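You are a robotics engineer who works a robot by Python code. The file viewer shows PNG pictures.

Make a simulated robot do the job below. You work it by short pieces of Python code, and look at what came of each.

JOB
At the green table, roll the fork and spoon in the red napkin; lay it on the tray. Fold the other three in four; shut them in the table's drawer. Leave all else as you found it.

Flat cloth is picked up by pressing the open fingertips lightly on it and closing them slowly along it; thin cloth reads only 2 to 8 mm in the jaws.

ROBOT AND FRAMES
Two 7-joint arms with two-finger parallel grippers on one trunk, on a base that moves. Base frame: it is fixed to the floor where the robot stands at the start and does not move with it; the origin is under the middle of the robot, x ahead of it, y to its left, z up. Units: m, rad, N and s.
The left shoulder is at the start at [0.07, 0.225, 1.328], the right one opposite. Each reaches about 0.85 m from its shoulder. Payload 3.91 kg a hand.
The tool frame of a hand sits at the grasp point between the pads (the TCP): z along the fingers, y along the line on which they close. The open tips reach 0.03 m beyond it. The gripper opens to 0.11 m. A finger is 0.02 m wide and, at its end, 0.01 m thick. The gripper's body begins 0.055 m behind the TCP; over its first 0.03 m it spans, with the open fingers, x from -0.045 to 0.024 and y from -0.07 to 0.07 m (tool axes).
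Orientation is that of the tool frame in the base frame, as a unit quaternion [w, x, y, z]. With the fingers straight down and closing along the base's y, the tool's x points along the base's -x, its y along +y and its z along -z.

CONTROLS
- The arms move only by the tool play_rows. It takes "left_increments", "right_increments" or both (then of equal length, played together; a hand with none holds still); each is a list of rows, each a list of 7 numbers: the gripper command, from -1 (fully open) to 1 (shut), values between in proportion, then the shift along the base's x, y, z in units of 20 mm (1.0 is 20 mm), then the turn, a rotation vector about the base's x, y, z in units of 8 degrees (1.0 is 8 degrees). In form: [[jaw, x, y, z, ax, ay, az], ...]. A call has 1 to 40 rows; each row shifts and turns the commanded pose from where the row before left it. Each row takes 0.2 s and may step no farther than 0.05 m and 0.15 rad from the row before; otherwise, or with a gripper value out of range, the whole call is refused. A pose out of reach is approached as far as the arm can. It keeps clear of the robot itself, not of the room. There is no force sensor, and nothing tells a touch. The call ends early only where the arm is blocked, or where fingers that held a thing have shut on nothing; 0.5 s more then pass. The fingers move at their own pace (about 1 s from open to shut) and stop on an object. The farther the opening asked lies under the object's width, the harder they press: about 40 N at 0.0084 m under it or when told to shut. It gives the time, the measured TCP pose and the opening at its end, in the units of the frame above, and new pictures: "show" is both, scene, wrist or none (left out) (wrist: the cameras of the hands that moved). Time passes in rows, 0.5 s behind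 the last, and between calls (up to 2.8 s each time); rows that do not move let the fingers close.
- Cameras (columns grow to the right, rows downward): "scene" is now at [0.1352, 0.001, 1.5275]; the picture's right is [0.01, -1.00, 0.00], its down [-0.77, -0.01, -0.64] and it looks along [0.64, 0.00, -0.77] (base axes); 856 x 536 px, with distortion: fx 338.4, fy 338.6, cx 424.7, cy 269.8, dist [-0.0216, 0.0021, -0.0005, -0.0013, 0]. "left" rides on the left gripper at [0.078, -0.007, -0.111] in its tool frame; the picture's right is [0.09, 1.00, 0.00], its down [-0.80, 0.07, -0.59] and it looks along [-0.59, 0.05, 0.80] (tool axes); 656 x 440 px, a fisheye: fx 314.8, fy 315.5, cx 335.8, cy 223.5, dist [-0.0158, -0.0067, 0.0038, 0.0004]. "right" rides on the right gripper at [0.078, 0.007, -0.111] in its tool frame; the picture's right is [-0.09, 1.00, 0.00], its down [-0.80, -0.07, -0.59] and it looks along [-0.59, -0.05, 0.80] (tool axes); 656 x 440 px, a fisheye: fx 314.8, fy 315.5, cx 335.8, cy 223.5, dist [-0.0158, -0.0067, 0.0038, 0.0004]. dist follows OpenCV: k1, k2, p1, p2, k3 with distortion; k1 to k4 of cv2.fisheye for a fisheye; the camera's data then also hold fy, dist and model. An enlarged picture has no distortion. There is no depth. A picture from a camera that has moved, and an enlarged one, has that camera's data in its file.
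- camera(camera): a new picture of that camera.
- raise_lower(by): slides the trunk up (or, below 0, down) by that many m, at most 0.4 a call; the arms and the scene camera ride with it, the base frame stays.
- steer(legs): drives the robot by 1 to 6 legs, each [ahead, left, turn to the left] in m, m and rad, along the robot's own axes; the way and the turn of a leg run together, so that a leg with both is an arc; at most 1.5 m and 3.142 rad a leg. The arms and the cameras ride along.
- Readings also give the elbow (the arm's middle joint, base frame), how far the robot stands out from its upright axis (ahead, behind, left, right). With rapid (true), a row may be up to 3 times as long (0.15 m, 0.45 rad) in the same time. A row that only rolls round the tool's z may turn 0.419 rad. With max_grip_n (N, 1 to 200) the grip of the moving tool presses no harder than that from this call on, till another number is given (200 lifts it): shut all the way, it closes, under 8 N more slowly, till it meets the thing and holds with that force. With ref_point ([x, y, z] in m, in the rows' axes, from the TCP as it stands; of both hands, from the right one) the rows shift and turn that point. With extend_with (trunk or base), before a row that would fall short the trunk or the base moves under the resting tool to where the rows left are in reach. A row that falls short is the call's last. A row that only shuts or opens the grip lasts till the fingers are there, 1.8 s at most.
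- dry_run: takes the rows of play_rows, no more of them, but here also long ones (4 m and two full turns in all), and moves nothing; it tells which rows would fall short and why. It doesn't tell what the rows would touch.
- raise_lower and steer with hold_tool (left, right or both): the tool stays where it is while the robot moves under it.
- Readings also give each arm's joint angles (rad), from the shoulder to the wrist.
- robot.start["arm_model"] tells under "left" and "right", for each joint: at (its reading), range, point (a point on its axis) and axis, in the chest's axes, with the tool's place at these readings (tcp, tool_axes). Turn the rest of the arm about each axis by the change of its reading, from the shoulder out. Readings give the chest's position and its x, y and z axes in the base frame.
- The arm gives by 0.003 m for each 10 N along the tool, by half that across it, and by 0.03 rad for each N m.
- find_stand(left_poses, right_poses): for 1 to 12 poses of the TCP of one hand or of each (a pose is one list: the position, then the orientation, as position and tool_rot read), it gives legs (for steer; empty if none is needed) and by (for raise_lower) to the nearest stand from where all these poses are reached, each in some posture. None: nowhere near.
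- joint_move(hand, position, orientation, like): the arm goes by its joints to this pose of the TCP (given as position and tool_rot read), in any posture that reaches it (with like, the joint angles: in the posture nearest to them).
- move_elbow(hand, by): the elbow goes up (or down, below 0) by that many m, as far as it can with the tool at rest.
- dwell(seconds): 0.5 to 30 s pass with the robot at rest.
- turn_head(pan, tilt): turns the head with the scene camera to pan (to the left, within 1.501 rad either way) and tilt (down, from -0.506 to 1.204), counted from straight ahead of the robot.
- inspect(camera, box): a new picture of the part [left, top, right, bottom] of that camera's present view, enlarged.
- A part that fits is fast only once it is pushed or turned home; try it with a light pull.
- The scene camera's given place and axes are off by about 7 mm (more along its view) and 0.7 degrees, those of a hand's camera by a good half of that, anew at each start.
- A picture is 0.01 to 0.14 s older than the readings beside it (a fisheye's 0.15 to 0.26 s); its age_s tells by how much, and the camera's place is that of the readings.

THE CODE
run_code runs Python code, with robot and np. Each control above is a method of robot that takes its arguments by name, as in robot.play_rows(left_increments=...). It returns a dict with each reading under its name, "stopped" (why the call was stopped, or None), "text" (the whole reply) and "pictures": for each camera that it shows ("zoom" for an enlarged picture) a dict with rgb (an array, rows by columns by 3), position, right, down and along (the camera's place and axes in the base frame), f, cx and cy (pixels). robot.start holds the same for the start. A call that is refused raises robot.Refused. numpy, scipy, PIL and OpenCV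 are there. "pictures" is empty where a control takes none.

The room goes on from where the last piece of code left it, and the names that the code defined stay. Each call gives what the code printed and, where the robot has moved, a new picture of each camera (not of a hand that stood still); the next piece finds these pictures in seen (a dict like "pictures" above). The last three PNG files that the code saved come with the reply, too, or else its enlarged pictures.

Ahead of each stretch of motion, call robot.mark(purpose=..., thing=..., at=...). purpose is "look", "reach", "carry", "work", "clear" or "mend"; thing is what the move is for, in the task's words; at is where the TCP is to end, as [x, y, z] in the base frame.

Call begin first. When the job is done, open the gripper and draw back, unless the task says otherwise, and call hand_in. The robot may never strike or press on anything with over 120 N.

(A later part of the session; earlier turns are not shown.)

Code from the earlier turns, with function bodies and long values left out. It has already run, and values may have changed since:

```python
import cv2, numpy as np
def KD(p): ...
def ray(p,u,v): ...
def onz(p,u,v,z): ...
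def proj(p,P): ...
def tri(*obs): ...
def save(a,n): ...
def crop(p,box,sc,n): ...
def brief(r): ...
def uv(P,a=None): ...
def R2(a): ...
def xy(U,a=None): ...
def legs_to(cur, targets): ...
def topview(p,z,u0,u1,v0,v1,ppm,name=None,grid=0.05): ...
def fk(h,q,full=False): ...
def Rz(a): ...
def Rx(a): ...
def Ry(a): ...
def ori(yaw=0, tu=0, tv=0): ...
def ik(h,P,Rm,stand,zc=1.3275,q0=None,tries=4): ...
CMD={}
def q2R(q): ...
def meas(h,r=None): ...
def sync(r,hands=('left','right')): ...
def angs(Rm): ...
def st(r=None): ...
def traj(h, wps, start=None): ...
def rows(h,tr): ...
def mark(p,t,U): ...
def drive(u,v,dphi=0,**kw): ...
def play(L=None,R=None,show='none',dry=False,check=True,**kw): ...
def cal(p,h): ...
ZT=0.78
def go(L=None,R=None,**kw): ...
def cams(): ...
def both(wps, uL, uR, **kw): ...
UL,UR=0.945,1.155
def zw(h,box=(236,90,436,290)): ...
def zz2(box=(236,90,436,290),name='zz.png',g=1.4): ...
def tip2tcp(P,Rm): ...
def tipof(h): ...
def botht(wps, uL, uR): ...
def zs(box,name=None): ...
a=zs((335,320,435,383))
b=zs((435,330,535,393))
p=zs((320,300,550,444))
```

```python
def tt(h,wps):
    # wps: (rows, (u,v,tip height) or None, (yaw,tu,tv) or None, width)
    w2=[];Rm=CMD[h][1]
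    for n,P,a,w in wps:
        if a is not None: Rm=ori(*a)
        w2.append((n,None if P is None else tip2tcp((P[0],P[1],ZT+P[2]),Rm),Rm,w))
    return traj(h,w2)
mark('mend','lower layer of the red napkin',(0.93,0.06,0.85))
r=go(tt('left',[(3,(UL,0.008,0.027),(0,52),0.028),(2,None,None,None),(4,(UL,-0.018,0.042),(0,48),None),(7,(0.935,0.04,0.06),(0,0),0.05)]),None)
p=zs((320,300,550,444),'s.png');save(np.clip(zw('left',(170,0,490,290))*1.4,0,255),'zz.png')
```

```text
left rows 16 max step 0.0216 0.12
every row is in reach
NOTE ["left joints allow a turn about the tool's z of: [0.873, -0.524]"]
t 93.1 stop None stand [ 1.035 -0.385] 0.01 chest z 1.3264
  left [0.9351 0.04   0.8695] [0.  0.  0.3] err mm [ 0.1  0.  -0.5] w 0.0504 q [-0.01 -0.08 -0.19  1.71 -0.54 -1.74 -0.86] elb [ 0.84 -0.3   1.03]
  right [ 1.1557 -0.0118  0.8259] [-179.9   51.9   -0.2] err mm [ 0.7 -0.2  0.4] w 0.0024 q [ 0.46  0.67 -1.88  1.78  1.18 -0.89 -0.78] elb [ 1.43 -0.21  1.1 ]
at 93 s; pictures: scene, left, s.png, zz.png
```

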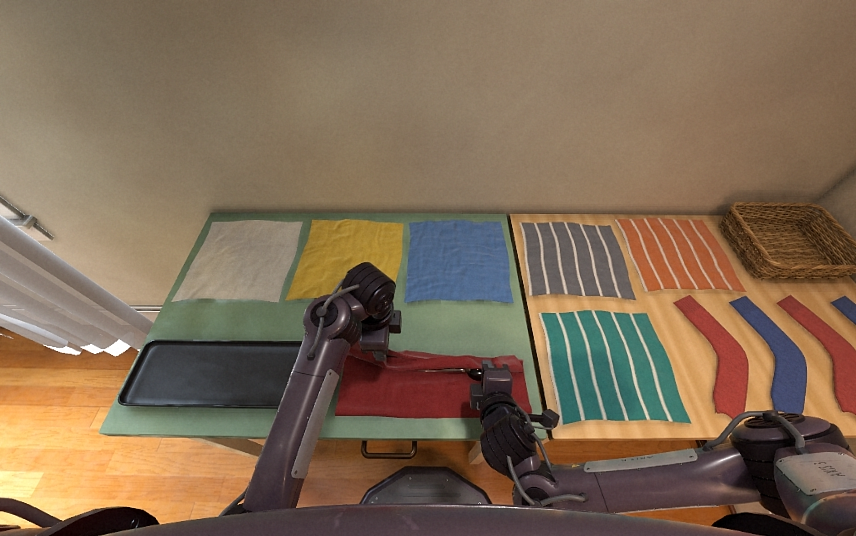

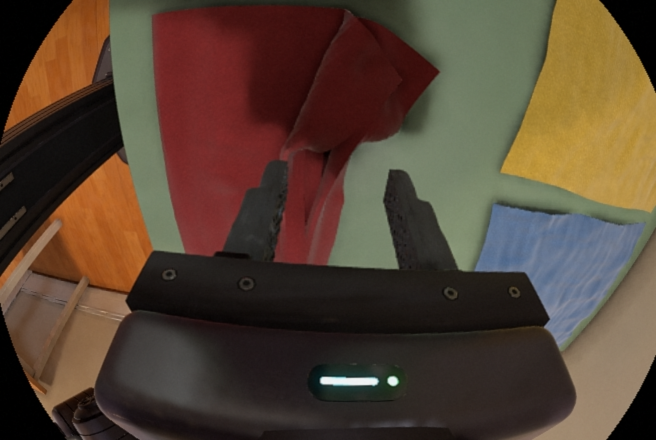

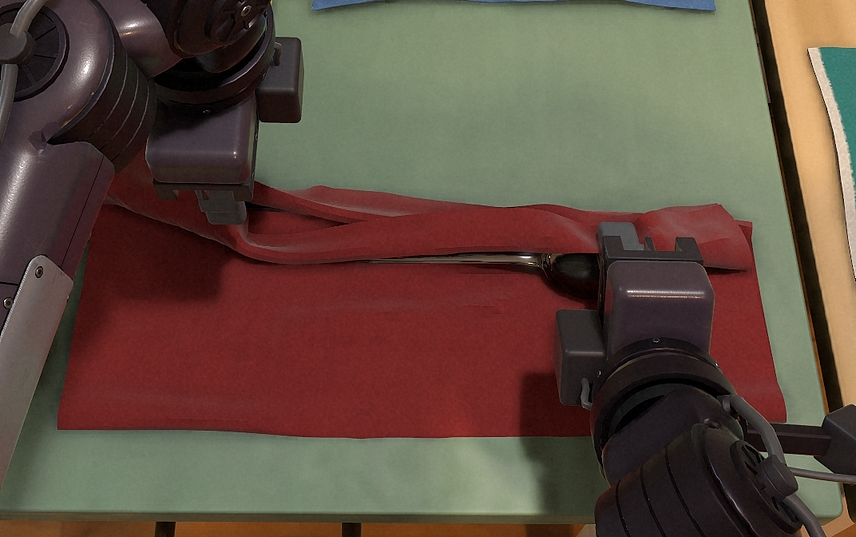

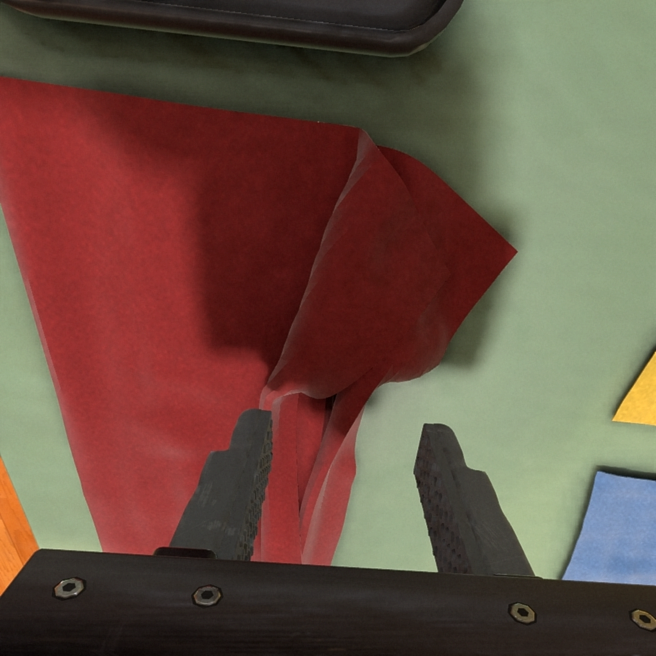

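```python
st()
mark('mend','far edge of the red napkin',(UR,0.08,0.81))
tr=tt('right',[(4,(UR,0.042,0.031),(180,22),None),(3,(UR,0.069,0.014),(180,0),None),(3,(UR,0.066,0.0),(180,0),None),(1,None,None,None),(8,(UR,0.086,0.0),(180,0),0.042),(2,None,None,None)])
r=go(None,tr)
p=zs((320,300,550,444),'s.png');zz2((170,0,490,290))
```

```text
t 93.1 stop None stand [ 1.035 -0.385] 0.01 chest z 1.3264
  left [0.9351 0.04   0.8695] [0.  0.  0.3] err mm [ 0.1  0.  -0.5] w 0.0504 q [-0.01 -0.08 -0.19  1.71 -0.54 -1.74 -0.86] elb [ 0.84 -0.3   1.03]
  right [ 1.1557 -0.0118  0.8259] [-179.9   51.9   -0.2] err mm [ 0.7 -0.2  0.4] w 0.0024 q [ 0.46  0.67 -1.88  1.78  1.18 -0.89 -0.78] elb [ 1.43 -0.21  1.1 ]
right rows 21 max step 0.017 0.131
every row is in reach
NOTE ["right joints allow a turn about the tool's z of: [4.363, -4.189]"]
t 97.6 stop None stand [ 1.035 -0.385] 0.01 chest z 1.3269
  left [0.9344 0.0397 0.8702] [0.  0.  0.3] err mm [-0.6 -0.3  0.2] w 0.0504 q [-0.01 -0.08 -0.19  1.71 -0.54 -1.74 -0.86] elb [ 0.84 -0.3   1.03]
  right [1.1549 0.0855 0.8118] [-180.     0.2   -0. ] err mm [-0.1 -0.5  1.8] w 0.0416 q [ 0.24  0.05 -0.17  1.3  -1.1  -1.48 -0.31] elb [ 1.27 -0.22  1.04]
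at 98 s; pictures: scene, right, s.png, zz.png
```

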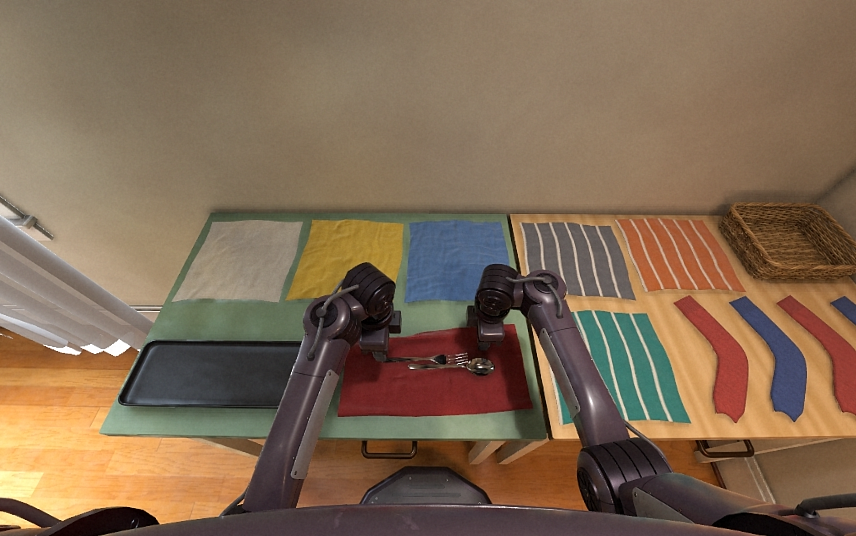

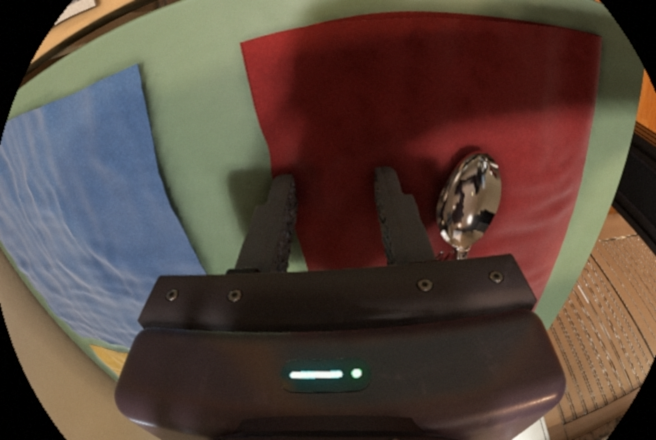

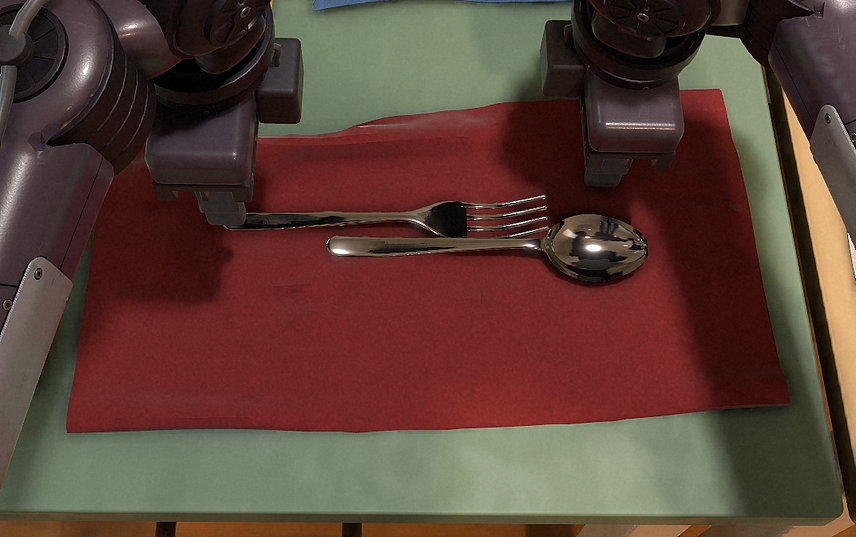

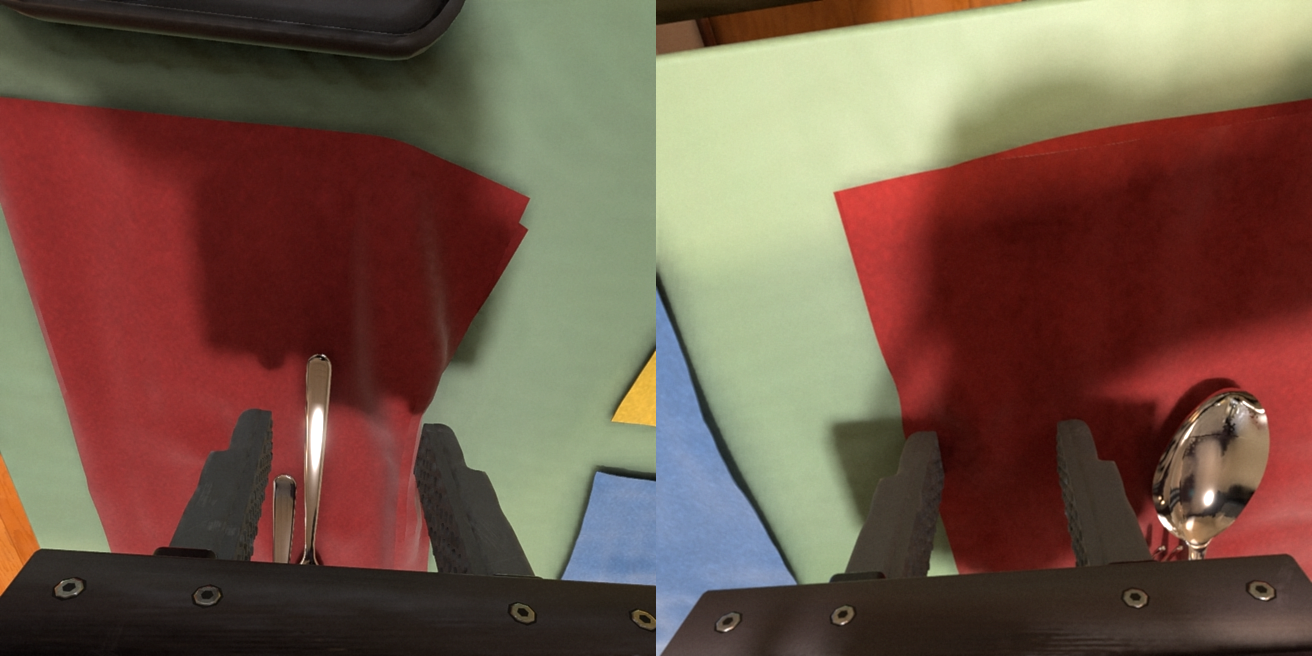

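```python
W=cams()
p=zs((320,300,550,444))
def shifted(p,du=0.009,dv=-0.005):
    p=dict(p);p['position']=np.array(p['position'])-xy([du,dv,0]);return p
a=topview(shifted(p),0.782,0.82,1.28,-0.13,0.14,1900,None,0.02)
b=topview(W['left'],0.782,0.82,1.05,-0.13,0.14,1900,None,0.02)
c=topview(W['right'],0.782,1.05,1.28,-0.13,0.14,1900,None,0.02)
bc=np.hstack([b,c]);w=min(a.shape[1],bc.shape[1])
save(np.clip(np.vstack([a[:,:w],bc[:,:w]])*1.3,0,255),'red.png')
tl=tt('left',[(12,(0.89,0.085,0.03),(90,0),0.036)])
tr=tt('right',[(2,(UR,0.088,0.02),(180,0),None),(6,(1.2,0.11,0.035),(135,10),None),(6,(1.215,0.10,0.03),(90,0),0.036)])
play(tl,tr,dry=True)
tl+=[tl[-1]]*2
tl2=traj('left',[(3,tip2tcp((0.89,0.085,ZT),ori(90)),None,None),(6,tip2tcp((0.885,0.04,ZT+0.045),ori(90,40)),ori(90,40),None),(5,tip2tcp((0.885,-0.015,ZT+0.02),ori(90,70)),ori(90,70),None)],start=tl[-1])
tr2=traj('right',[(3,tip2tcp((1.215,0.1,ZT),ori(90)),None,None),(6,tip2tcp((1.22,0.04,ZT+0.045),ori(90,40)),ori(90,40),None),(5,tip2tcp((1.22,-0.015,ZT+0.02),ori(90,70)),ori(90,70),None)],start=tr[-1])
d=play(tl+tl2,tr+tr2,dry=True)
```

```text
left rows 14 max step 0.0059 0.131
right rows 14 max step 0.0119 0.134
every row is in reach
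left rows 28 max step 0.0186 0.131
right rows 28 max step 0.0196 0.134
every row is in reach
at 98 s; pictures: scene, red.png
```

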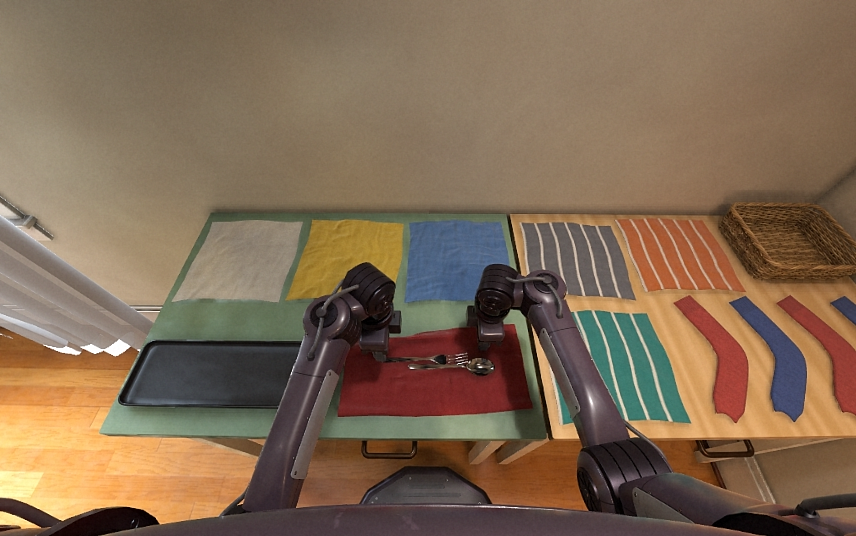

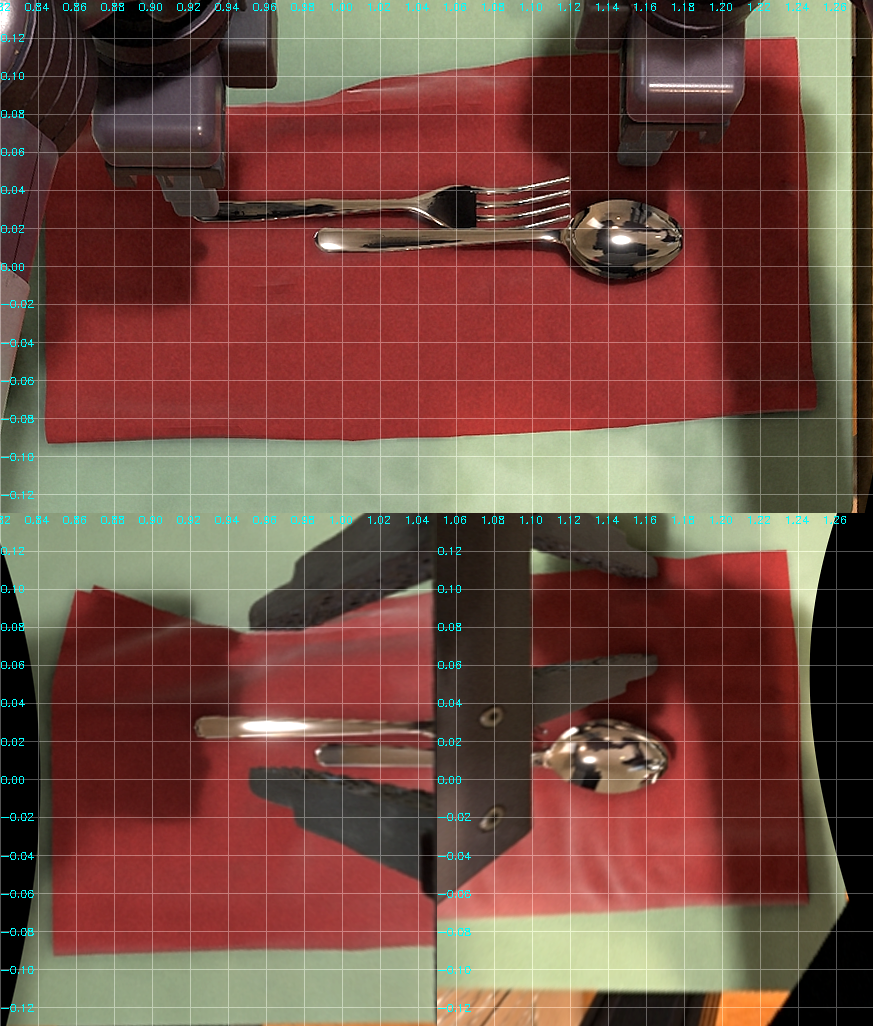

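```python
mark('reach','far corners of the red napkin',(0.89,0.085,0.81))
tl=tt('left',[(12,(0.89,0.086,0.025),(77,0),0.032),(2,(0.89,0.086,0.012),None,None),(3,(0.89,0.086,-0.0005),None,None)])
tr=tt('right',[(2,(UR,0.088,0.02),(180,0),None),(6,(1.2,0.115,0.035),(135,10),None),(6,(1.21,0.113,0.014),(92,0),0.032),(3,(1.21,0.113,-0.0005),None,None)])
r=go(tl,tr)
zz2()
```

```text
left rows 17 max step 0.0096 0.112
right rows 17 max step 0.0119 0.134
every row is in reach
NOTE ["left joints allow a turn about the tool's z of: [5.585, -2.094]", "right joints allow a turn about the tool's z of: [2.967, -5.585]"]
t 101.5 stop None stand [ 1.035 -0.385] 0.01 chest z 1.3271
  left [0.8893 0.0858 0.8118] [77.1  0.1 -0.1] err mm [-0.7 -0.2  2.3] w 0.0324 q [ 0.09 -0.02 -0.21  1.46  0.04 -1.55 -0.06] elb [ 0.82 -0.27  1.03]
  right [1.2108 0.1133 0.8116] [92.1 -0.  -0.2] err mm [0.8 0.3 2.1] w 0.0318 q [ 0.18  0.01 -0.05  1.36 -0.42 -1.53  0.44] elb [ 1.26 -0.24  1.03]
at 101 s; pictures: scene, right, left, zz.png
```

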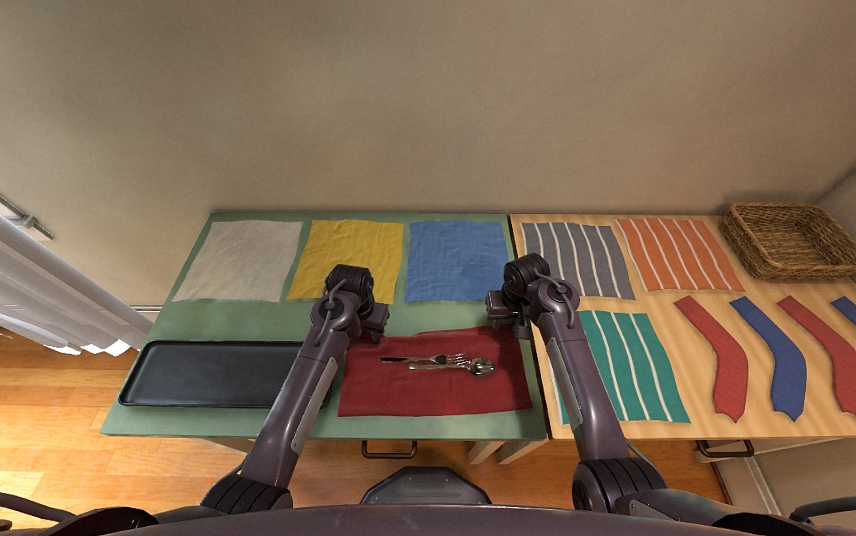

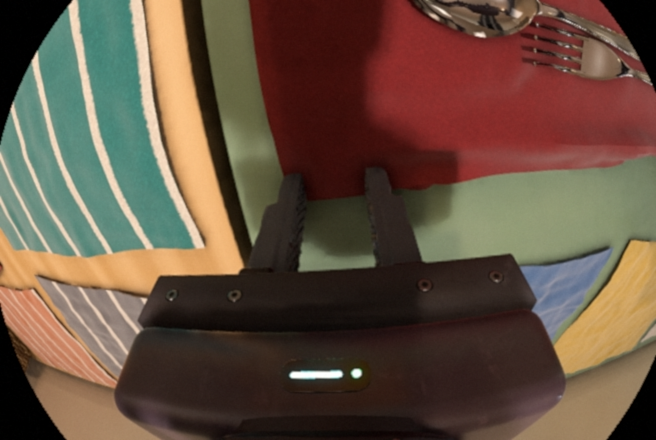

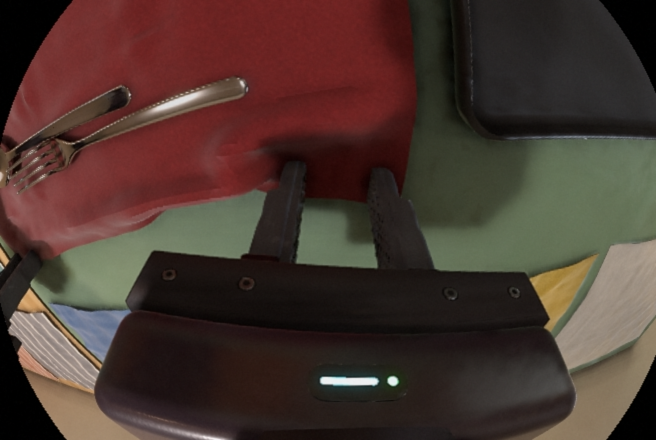

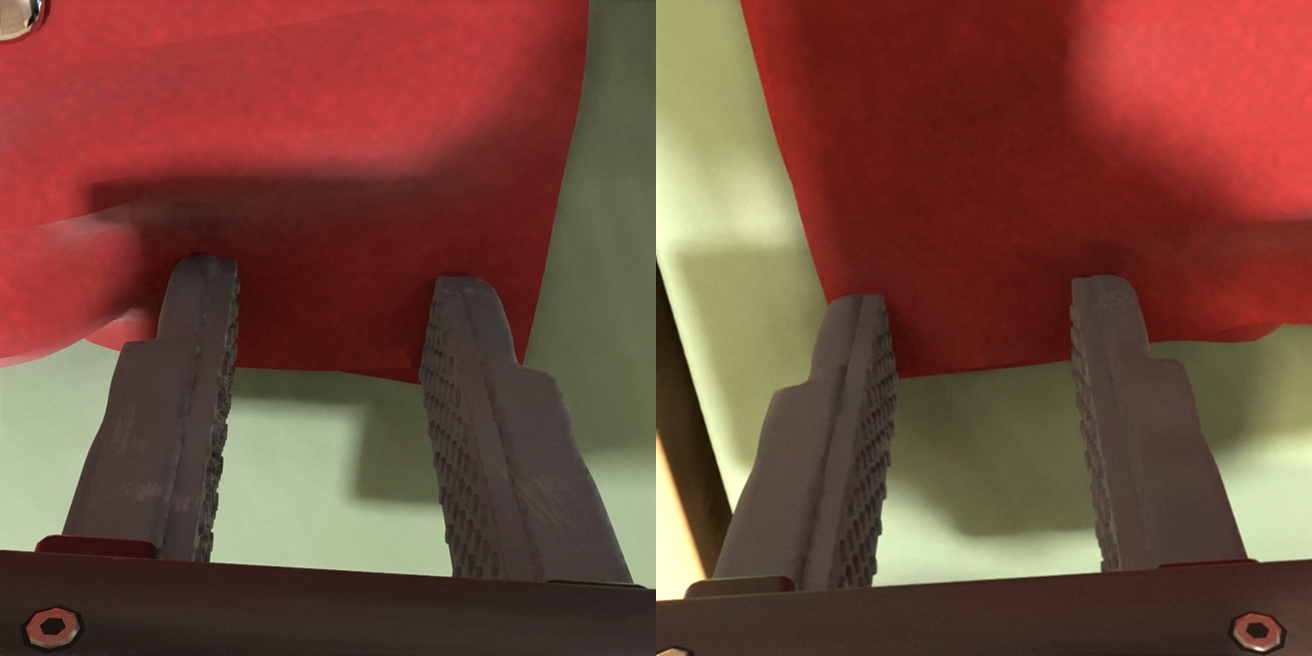

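```python
mark('work','pinch the red napkin corners',(0.9,0.083,0.81))
tl=tt('left',[(1,None,None,0.027),(6,(0.902,0.0832,-0.0005),None,0.0),(3,None,None,None)])
tr=tt('right',[(1,None,None,0.027),(6,(1.198,0.1126,-0.0005),None,0.0),(3,None,None,None)])
r=go(tl,tr,max_grip_n=40)
zz2()
```

```text
left rows 10 max step 0.003 0.0
right rows 10 max step 0.0029 0.0
every row is in reach
NOTE ["left joints allow a turn about the tool's z of: [5.585, -2.094]", "right joints allow a turn about the tool's z of: [2.967, -5.76]"]
t 109.1 stop None stand [ 1.035 -0.385] 0.01 chest z 1.3269
  left [0.9004 0.0838 0.8119] [77.1  0.2 -0. ] err mm [-1.6  0.6  2.4] w 0.0068 q [ 0.09 -0.02 -0.24  1.46  0.05 -1.54 -0.04] elb [ 0.82 -0.27  1.03]
  right [1.1989 0.1133 0.8117] [92.   0.2 -0.2] err mm [0.9 0.7 2.2] w 0.0067 q [ 0.18  0.   -0.08  1.36 -0.4  -1.53  0.46] elb [ 1.26 -0.24  1.03]
at 109 s; pictures: scene, right, left, zz.png
```

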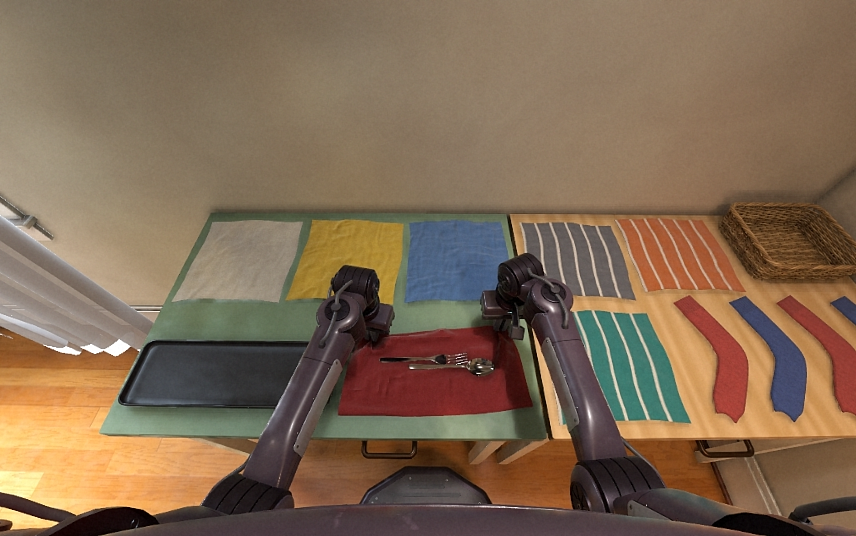

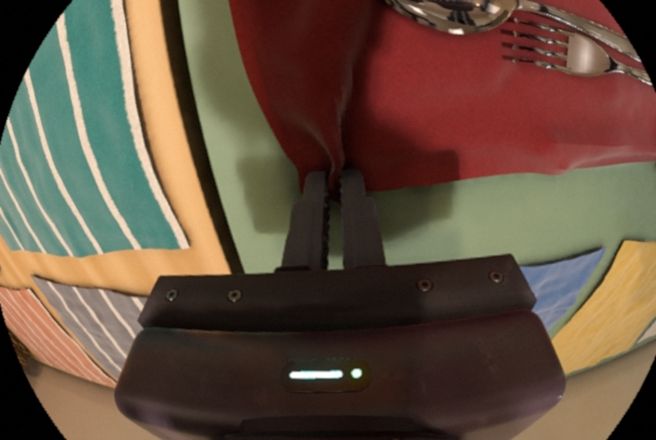

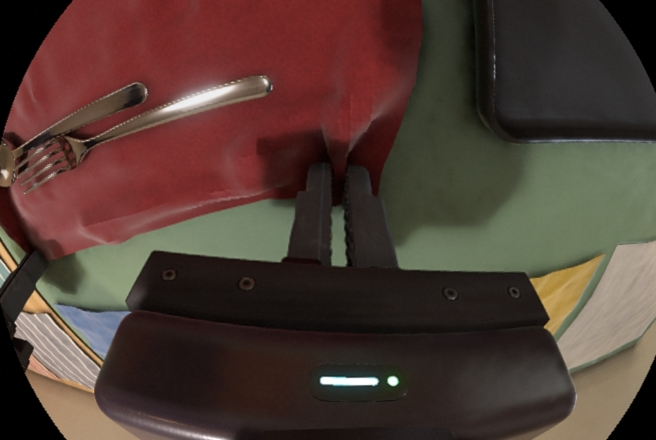

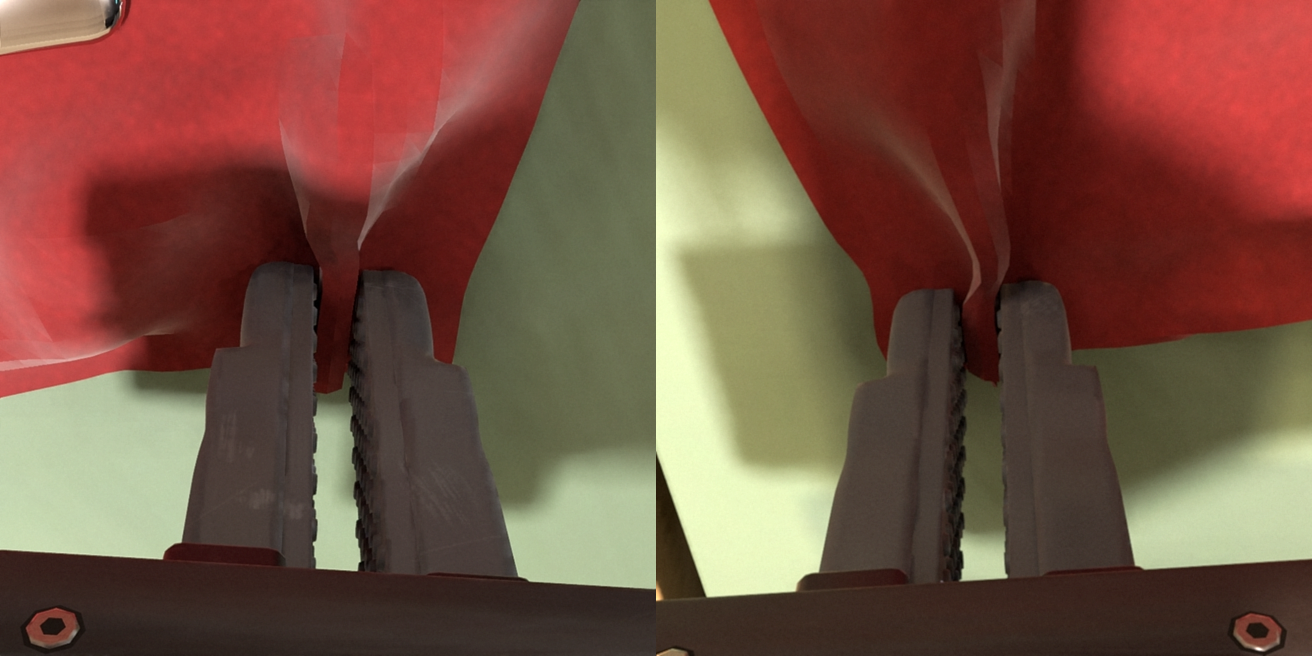

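```python
mark('work','roll the red napkin over the cutlery',(0.9,-0.03,0.81))
tl=tt('left',[(3,(0.901,0.079,0.022),(81,8),None),(4,(0.90,0.045,0.05),(88,32),None)])
tr=tt('right',[(3,(1.198,0.102,0.024),(92,8),None),(4,(1.199,0.055,0.055),(91,32),None)])
r=go(tl,tr)
p=zs((320,300,550,444),'s.png')
```

```text
left rows 7 max step 0.0164 0.109
right rows 7 max step 0.0202 0.105
every row is in reach
NOTE ["left joints allow a turn about the tool's z of: [5.934, -1.047]", "right joints allow a turn about the tool's z of: [1.745, -5.76]"]
t 111.5 stop None stand [ 1.035 -0.385] 0.01 chest z 1.3269
  left [0.9    0.0277 0.8554] [88.  31.8  0.1] err mm [-0.  -1.4 -0. ] w 0.0067 q [-0.28  0.33 -0.56  1.95  0.44 -1.04  0.18] elb [ 0.72 -0.38  1.05]
  right [1.199  0.0385 0.861 ] [90.9 32.  -0.4] err mm [ 0.  -0.6  0.6] w 0.0067 q [-0.22  0.57 -0.56  1.98  0.1  -1.07  0.67] elb [ 1.41 -0.35  1.07]
at 112 s; pictures: scene, right, left, s.png
```

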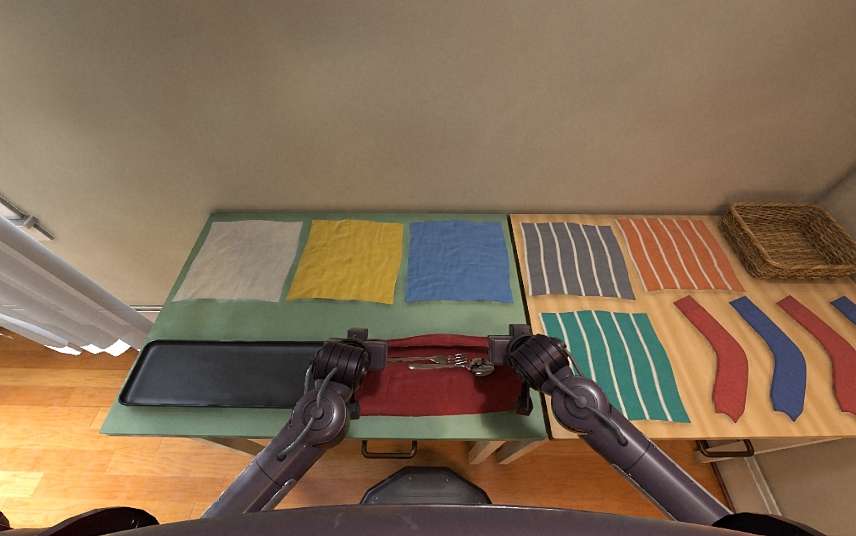

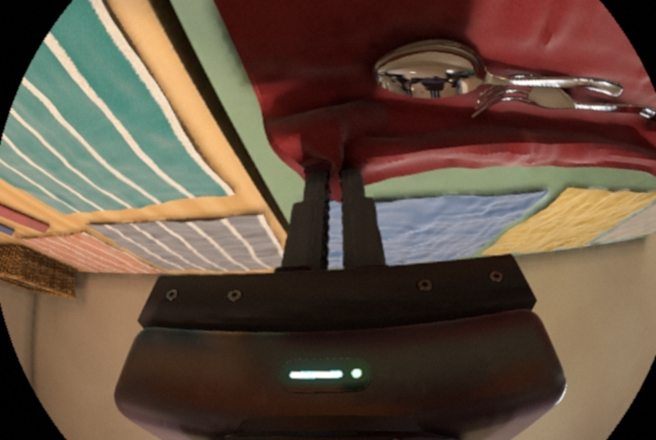

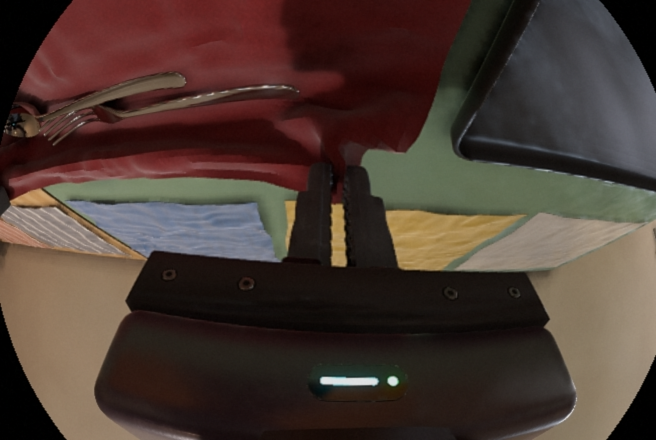

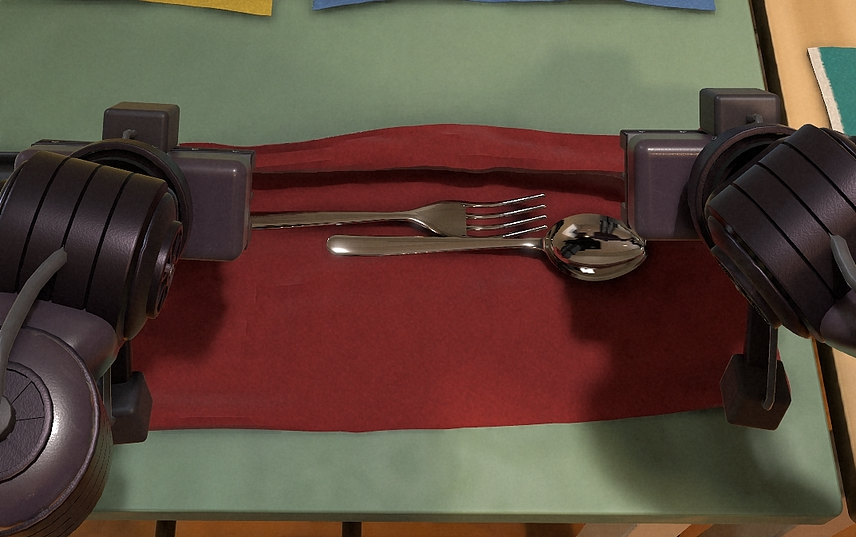

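```python
tl=tt('left',[(4,(0.896,0.022,0.050),(90,56),None)])
tr=tt('right',[(4,(1.203,0.026,0.055),(90,56),None)])
r=go(tl,tr)
p=zs((320,300,550,444),'s.png')
```

```text
left rows 4 max step 0.0083 0.105
right rows 4 max step 0.0098 0.105
every row is in reach
NOTE ["left joints allow a turn about the tool's z of: [3.665, -2.443]", "right joints allow a turn about the tool's z of: [3.142, -3.84]"]
t 113.7 stop None stand [ 1.035 -0.385] 0.01 chest z 1.3264
  left [ 0.8957 -0.0031  0.8478] [90.1 55.9  0.1] err mm [-0.3 -0.3  1. ] w 0.0067 q [-0.45  0.42 -0.7   1.9   0.69 -0.39  0.21] elb [ 0.7  -0.42  1.07]
  right [1.203  0.0008 0.852 ] [89.9 55.8 -0.2] err mm [-0.  -0.3  0.2] w 0.0067 q [-0.27  0.69 -0.93  1.92  0.83 -0.5   0.46] elb [ 1.44 -0.36  1.09]
at 114 s; pictures: scene, right, left, s.png
```

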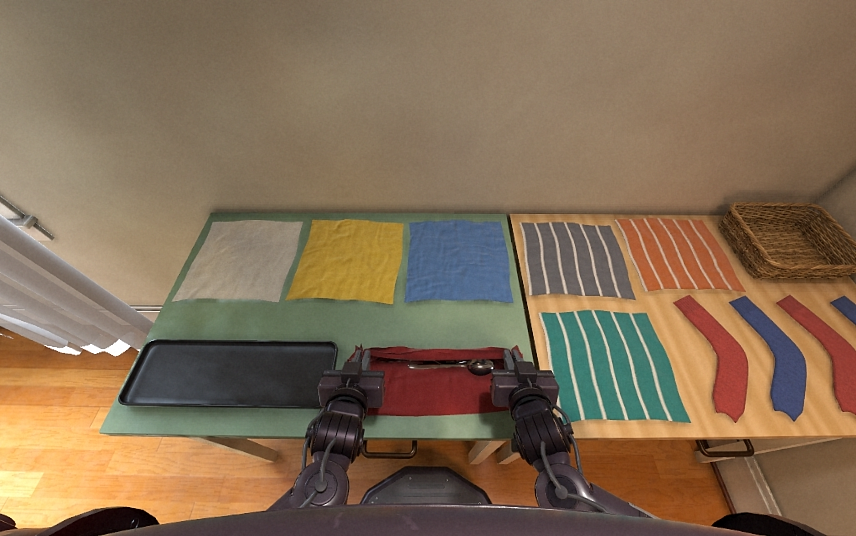

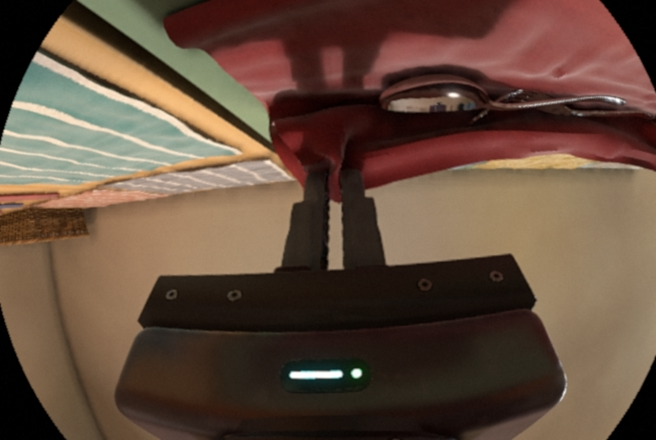

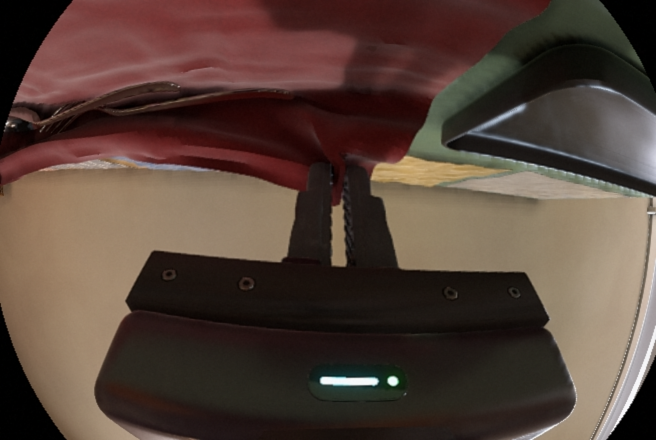

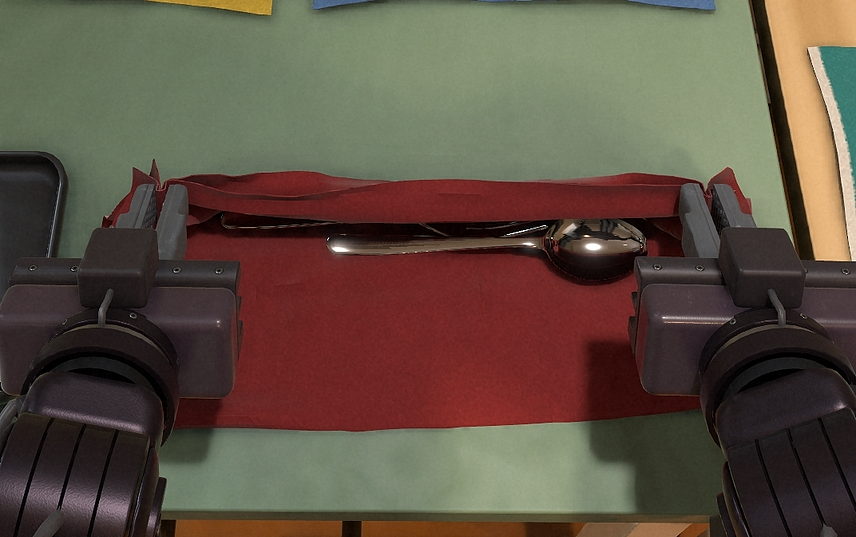

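```python
tl=tt('left',[(4,(0.891,0.012,0.046),(90,66),None)])
tr=tt('right',[(4,(1.208,0.014,0.050),(90,66),None)])
r=go(tl,tr)
p=zs((320,300,550,444),'s.png')
a=zs((345,330,445,393));b=zs((435,330,535,393))
save(np.clip(np.vstack([a['rgb'][60:400],b['rgb'][60:400]]).astype(float)*1.6,0,255),'s2.png')
```

```text
left rows 4 max step 0.004 0.044
right rows 4 max step 0.0045 0.044
every row is in reach
NOTE ["left joints allow a turn about the tool's z of: [3.665, -3.142]", "right joints allow a turn about the tool's z of: [3.142, -3.665]"]
t 115.2 stop None stand [ 1.035 -0.385] 0.01 chest z 1.3264
  left [ 0.8912 -0.0161  0.8398] [90.1 65.7  0. ] err mm [ 0.2 -0.7  1.6] w 0.0067 q [-0.48  0.42 -0.73  1.79  0.75 -0.11  0.26] elb [ 0.7  -0.43  1.07]
  right [ 1.2075 -0.0137  0.8427] [89.8 65.9  0. ] err mm [-0.5 -0.3  0.5] w 0.0067 q [-0.31  0.65 -0.98  1.8   0.95 -0.22  0.48] elb [ 1.43 -0.38  1.09]
at 115 s; pictures: scene, right, left, s.png, s2.png
```

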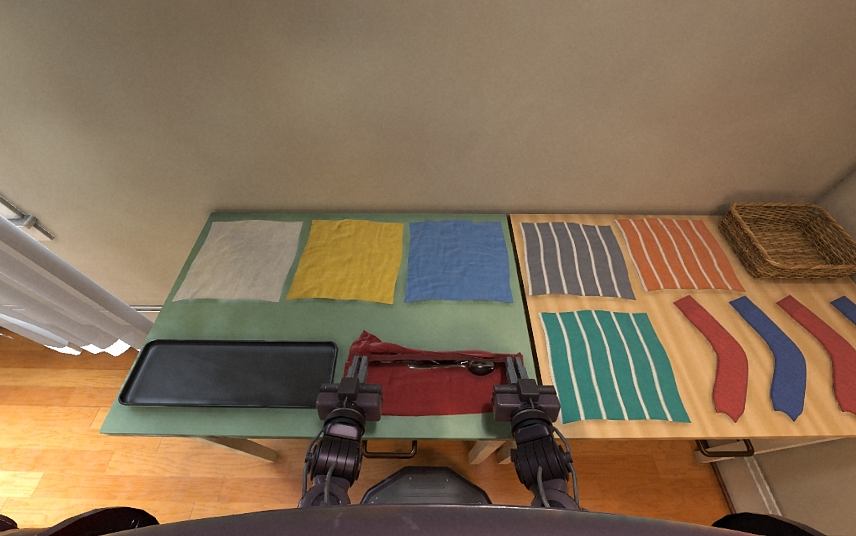

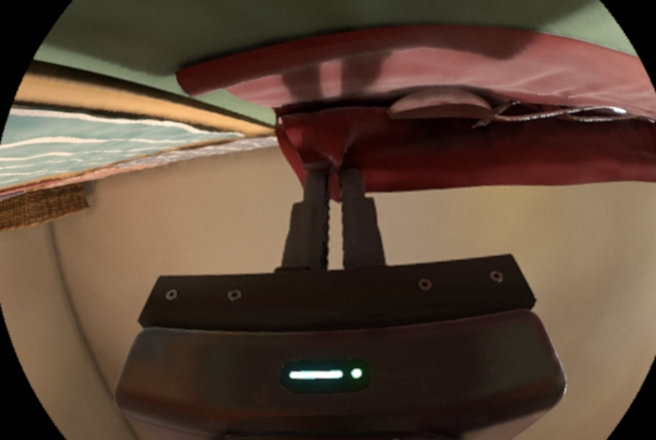

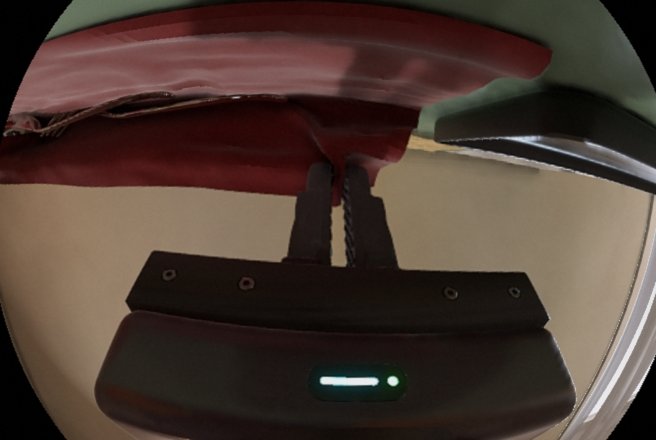

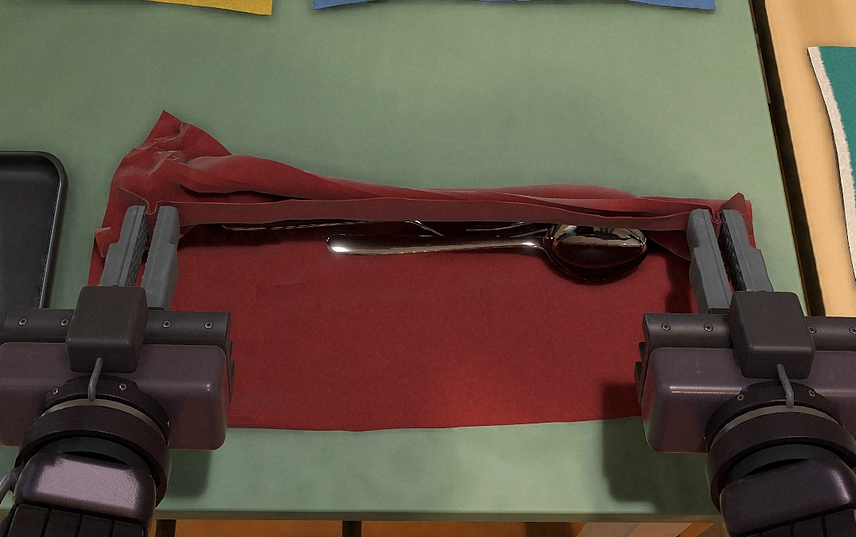

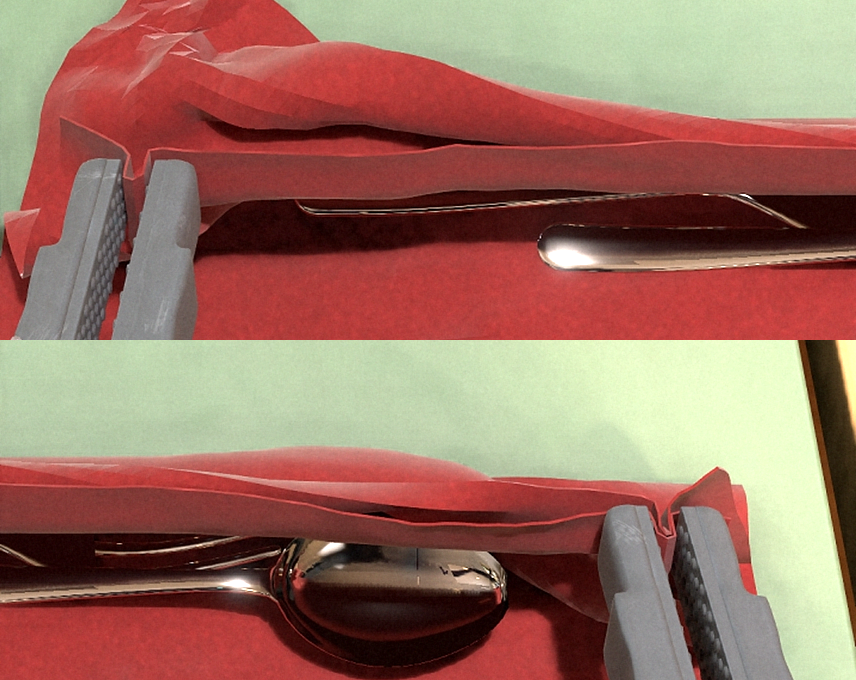

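```python
tl=tt('left',[(3,(0.893,-0.004,0.028),(90,62),None),(3,(0.894,-0.008,0.012),(90,57),None)])
tr=tt('right',[(3,(1.206,-0.003,0.034),(90,62),None),(3,(1.205,-0.006,0.022),(90,60),None)])
r=go(tl,tr)
mark('mend','lower layer of the red napkin',(0.89,0.07,0.85))
tl=tt('left',[(2,None,None,0.024),(2,None,None,None),(3,(0.894,-0.028,0.034),(90,52),None),(8,(0.89,0.06,0.055),(80,0),0.034)])
r=go(tl,None)
p=zs((320,300,550,444),'s.png');save(np.clip(zw('left',(130,0,530,290))*1.5,0,255),'zz.png')
```

```text
left rows 6 max step 0.0088 0.029
right rows 6 max step 0.0089 0.023
every row is in reach
NOTE ["left joints allow a turn about the tool's z of: [3.665, -2.793]", "right joints allow a turn about the tool's z of: [3.142, -3.84]"]
t 117.6 stop None stand [ 1.035 -0.385] 0.01 chest z 1.3267
  left [ 0.8939 -0.0341  0.809 ] [90.1 56.7 -0. ] err mm [-0.1 -0.9  0.7] w 0.0067 q [-0.48  0.42 -0.73  1.78  0.71 -0.25  0.28] elb [ 0.7  -0.43  1.07]
  right [ 1.2048 -0.0327  0.8172] [90.  59.8 -0.1] err mm [-0.2 -0.8  0.2] w 0.0067 q [-0.32  0.65 -1.    1.78  0.92 -0.3   0.5 ] elb [ 1.43 -0.38  1.09]
left rows 15 max step 0.0267 0.115
every row is in reach
NOTE ["left joints allow a turn about the tool's z of: [0.0, -3.84]"]
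t 122.7 stop None stand [ 1.035 -0.385] 0.01 chest z 1.3274
  left [0.8908 0.0601 0.8649] [80.  -0.3 -0. ] err mm [ 0.8  0.1 -0.1] w 0.0347 q [ 0.03 -0.08 -0.05  1.66 -0.57 -1.72  0.44] elb [ 0.84 -0.29  1.03]
  right [ 1.2052 -0.0322  0.8169] [89.9 59.8 -0.2] err mm [ 0.2 -0.2 -0.1] w 0.0067 q [-0.32  0.65 -1.    1.78  0.92 -0.3   0.5 ] elb [ 1.43 -0.38  1.09]
at 123 s; pictures: scene, right, left, s.png, zz.png
```

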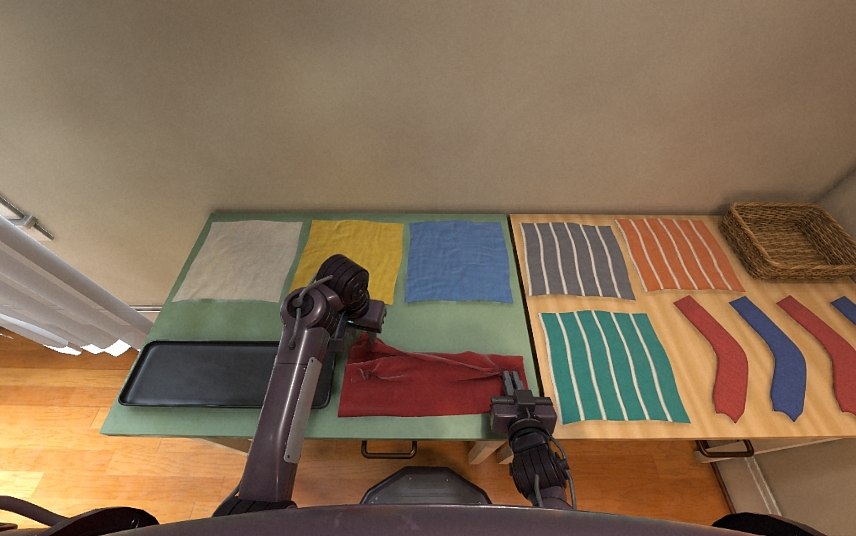

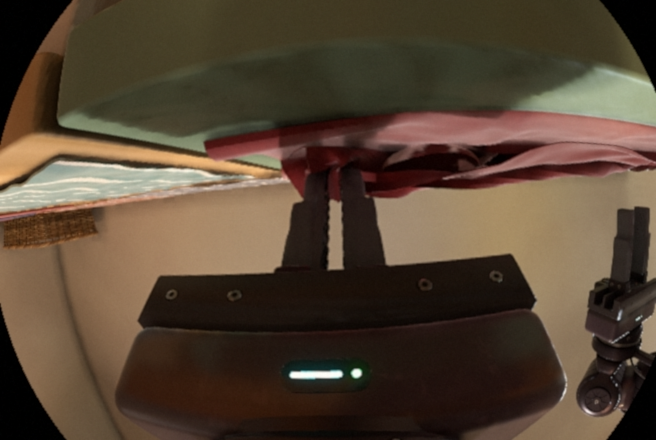

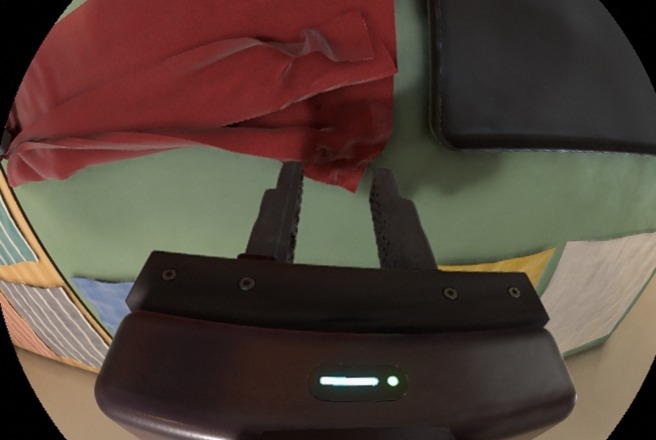

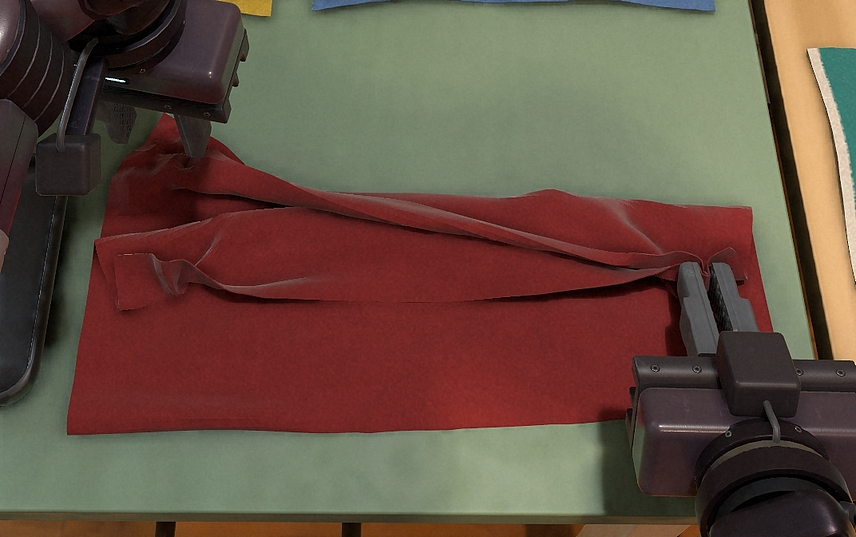

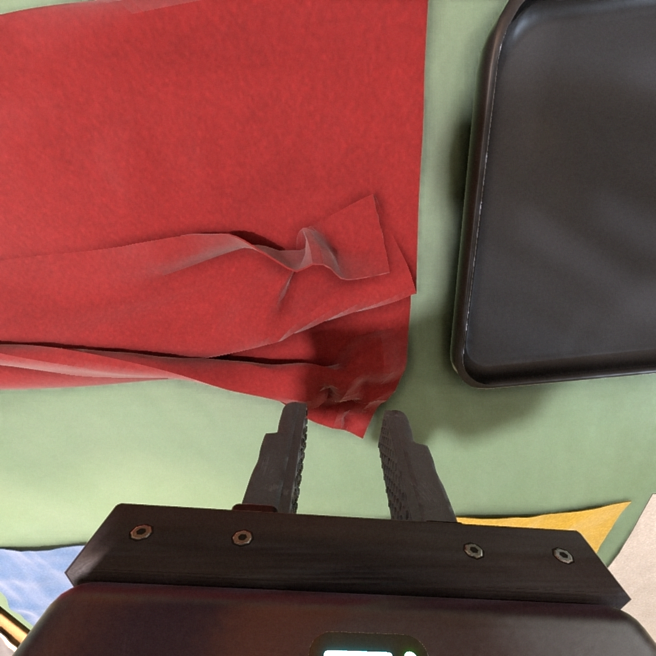

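```python
zl=robot.inspect(camera='left',box=[230,0,430,220])['pictures']['zoom']
W=cams()
a=topview(shifted(p),0.783,0.82,1.0,-0.04,0.13,3600,None,0.01)
b=topview(W['left'],0.783,0.82,1.0,-0.04,0.13,3600,None,0.01)
save(np.clip(np.hstack([a,b])*1.5,0,255),'red.png')
print({k:v for k,v in zl.items() if k!='rgb'})
```

```text
{'position': array([0.8816, 0.0713, 0.9769]), 'right': array([-0.9999, -0.0129, -0.0015]), 'down': array([-0.0112,  0.8065,  0.5911]), 'along': array([-0.0064,  0.5911, -0.8066]), 'f': 723.6, 'cx': 346.9, 'cy': 663.9, 'age_s': 0.203}
at 123 s; pictures: red.png
```

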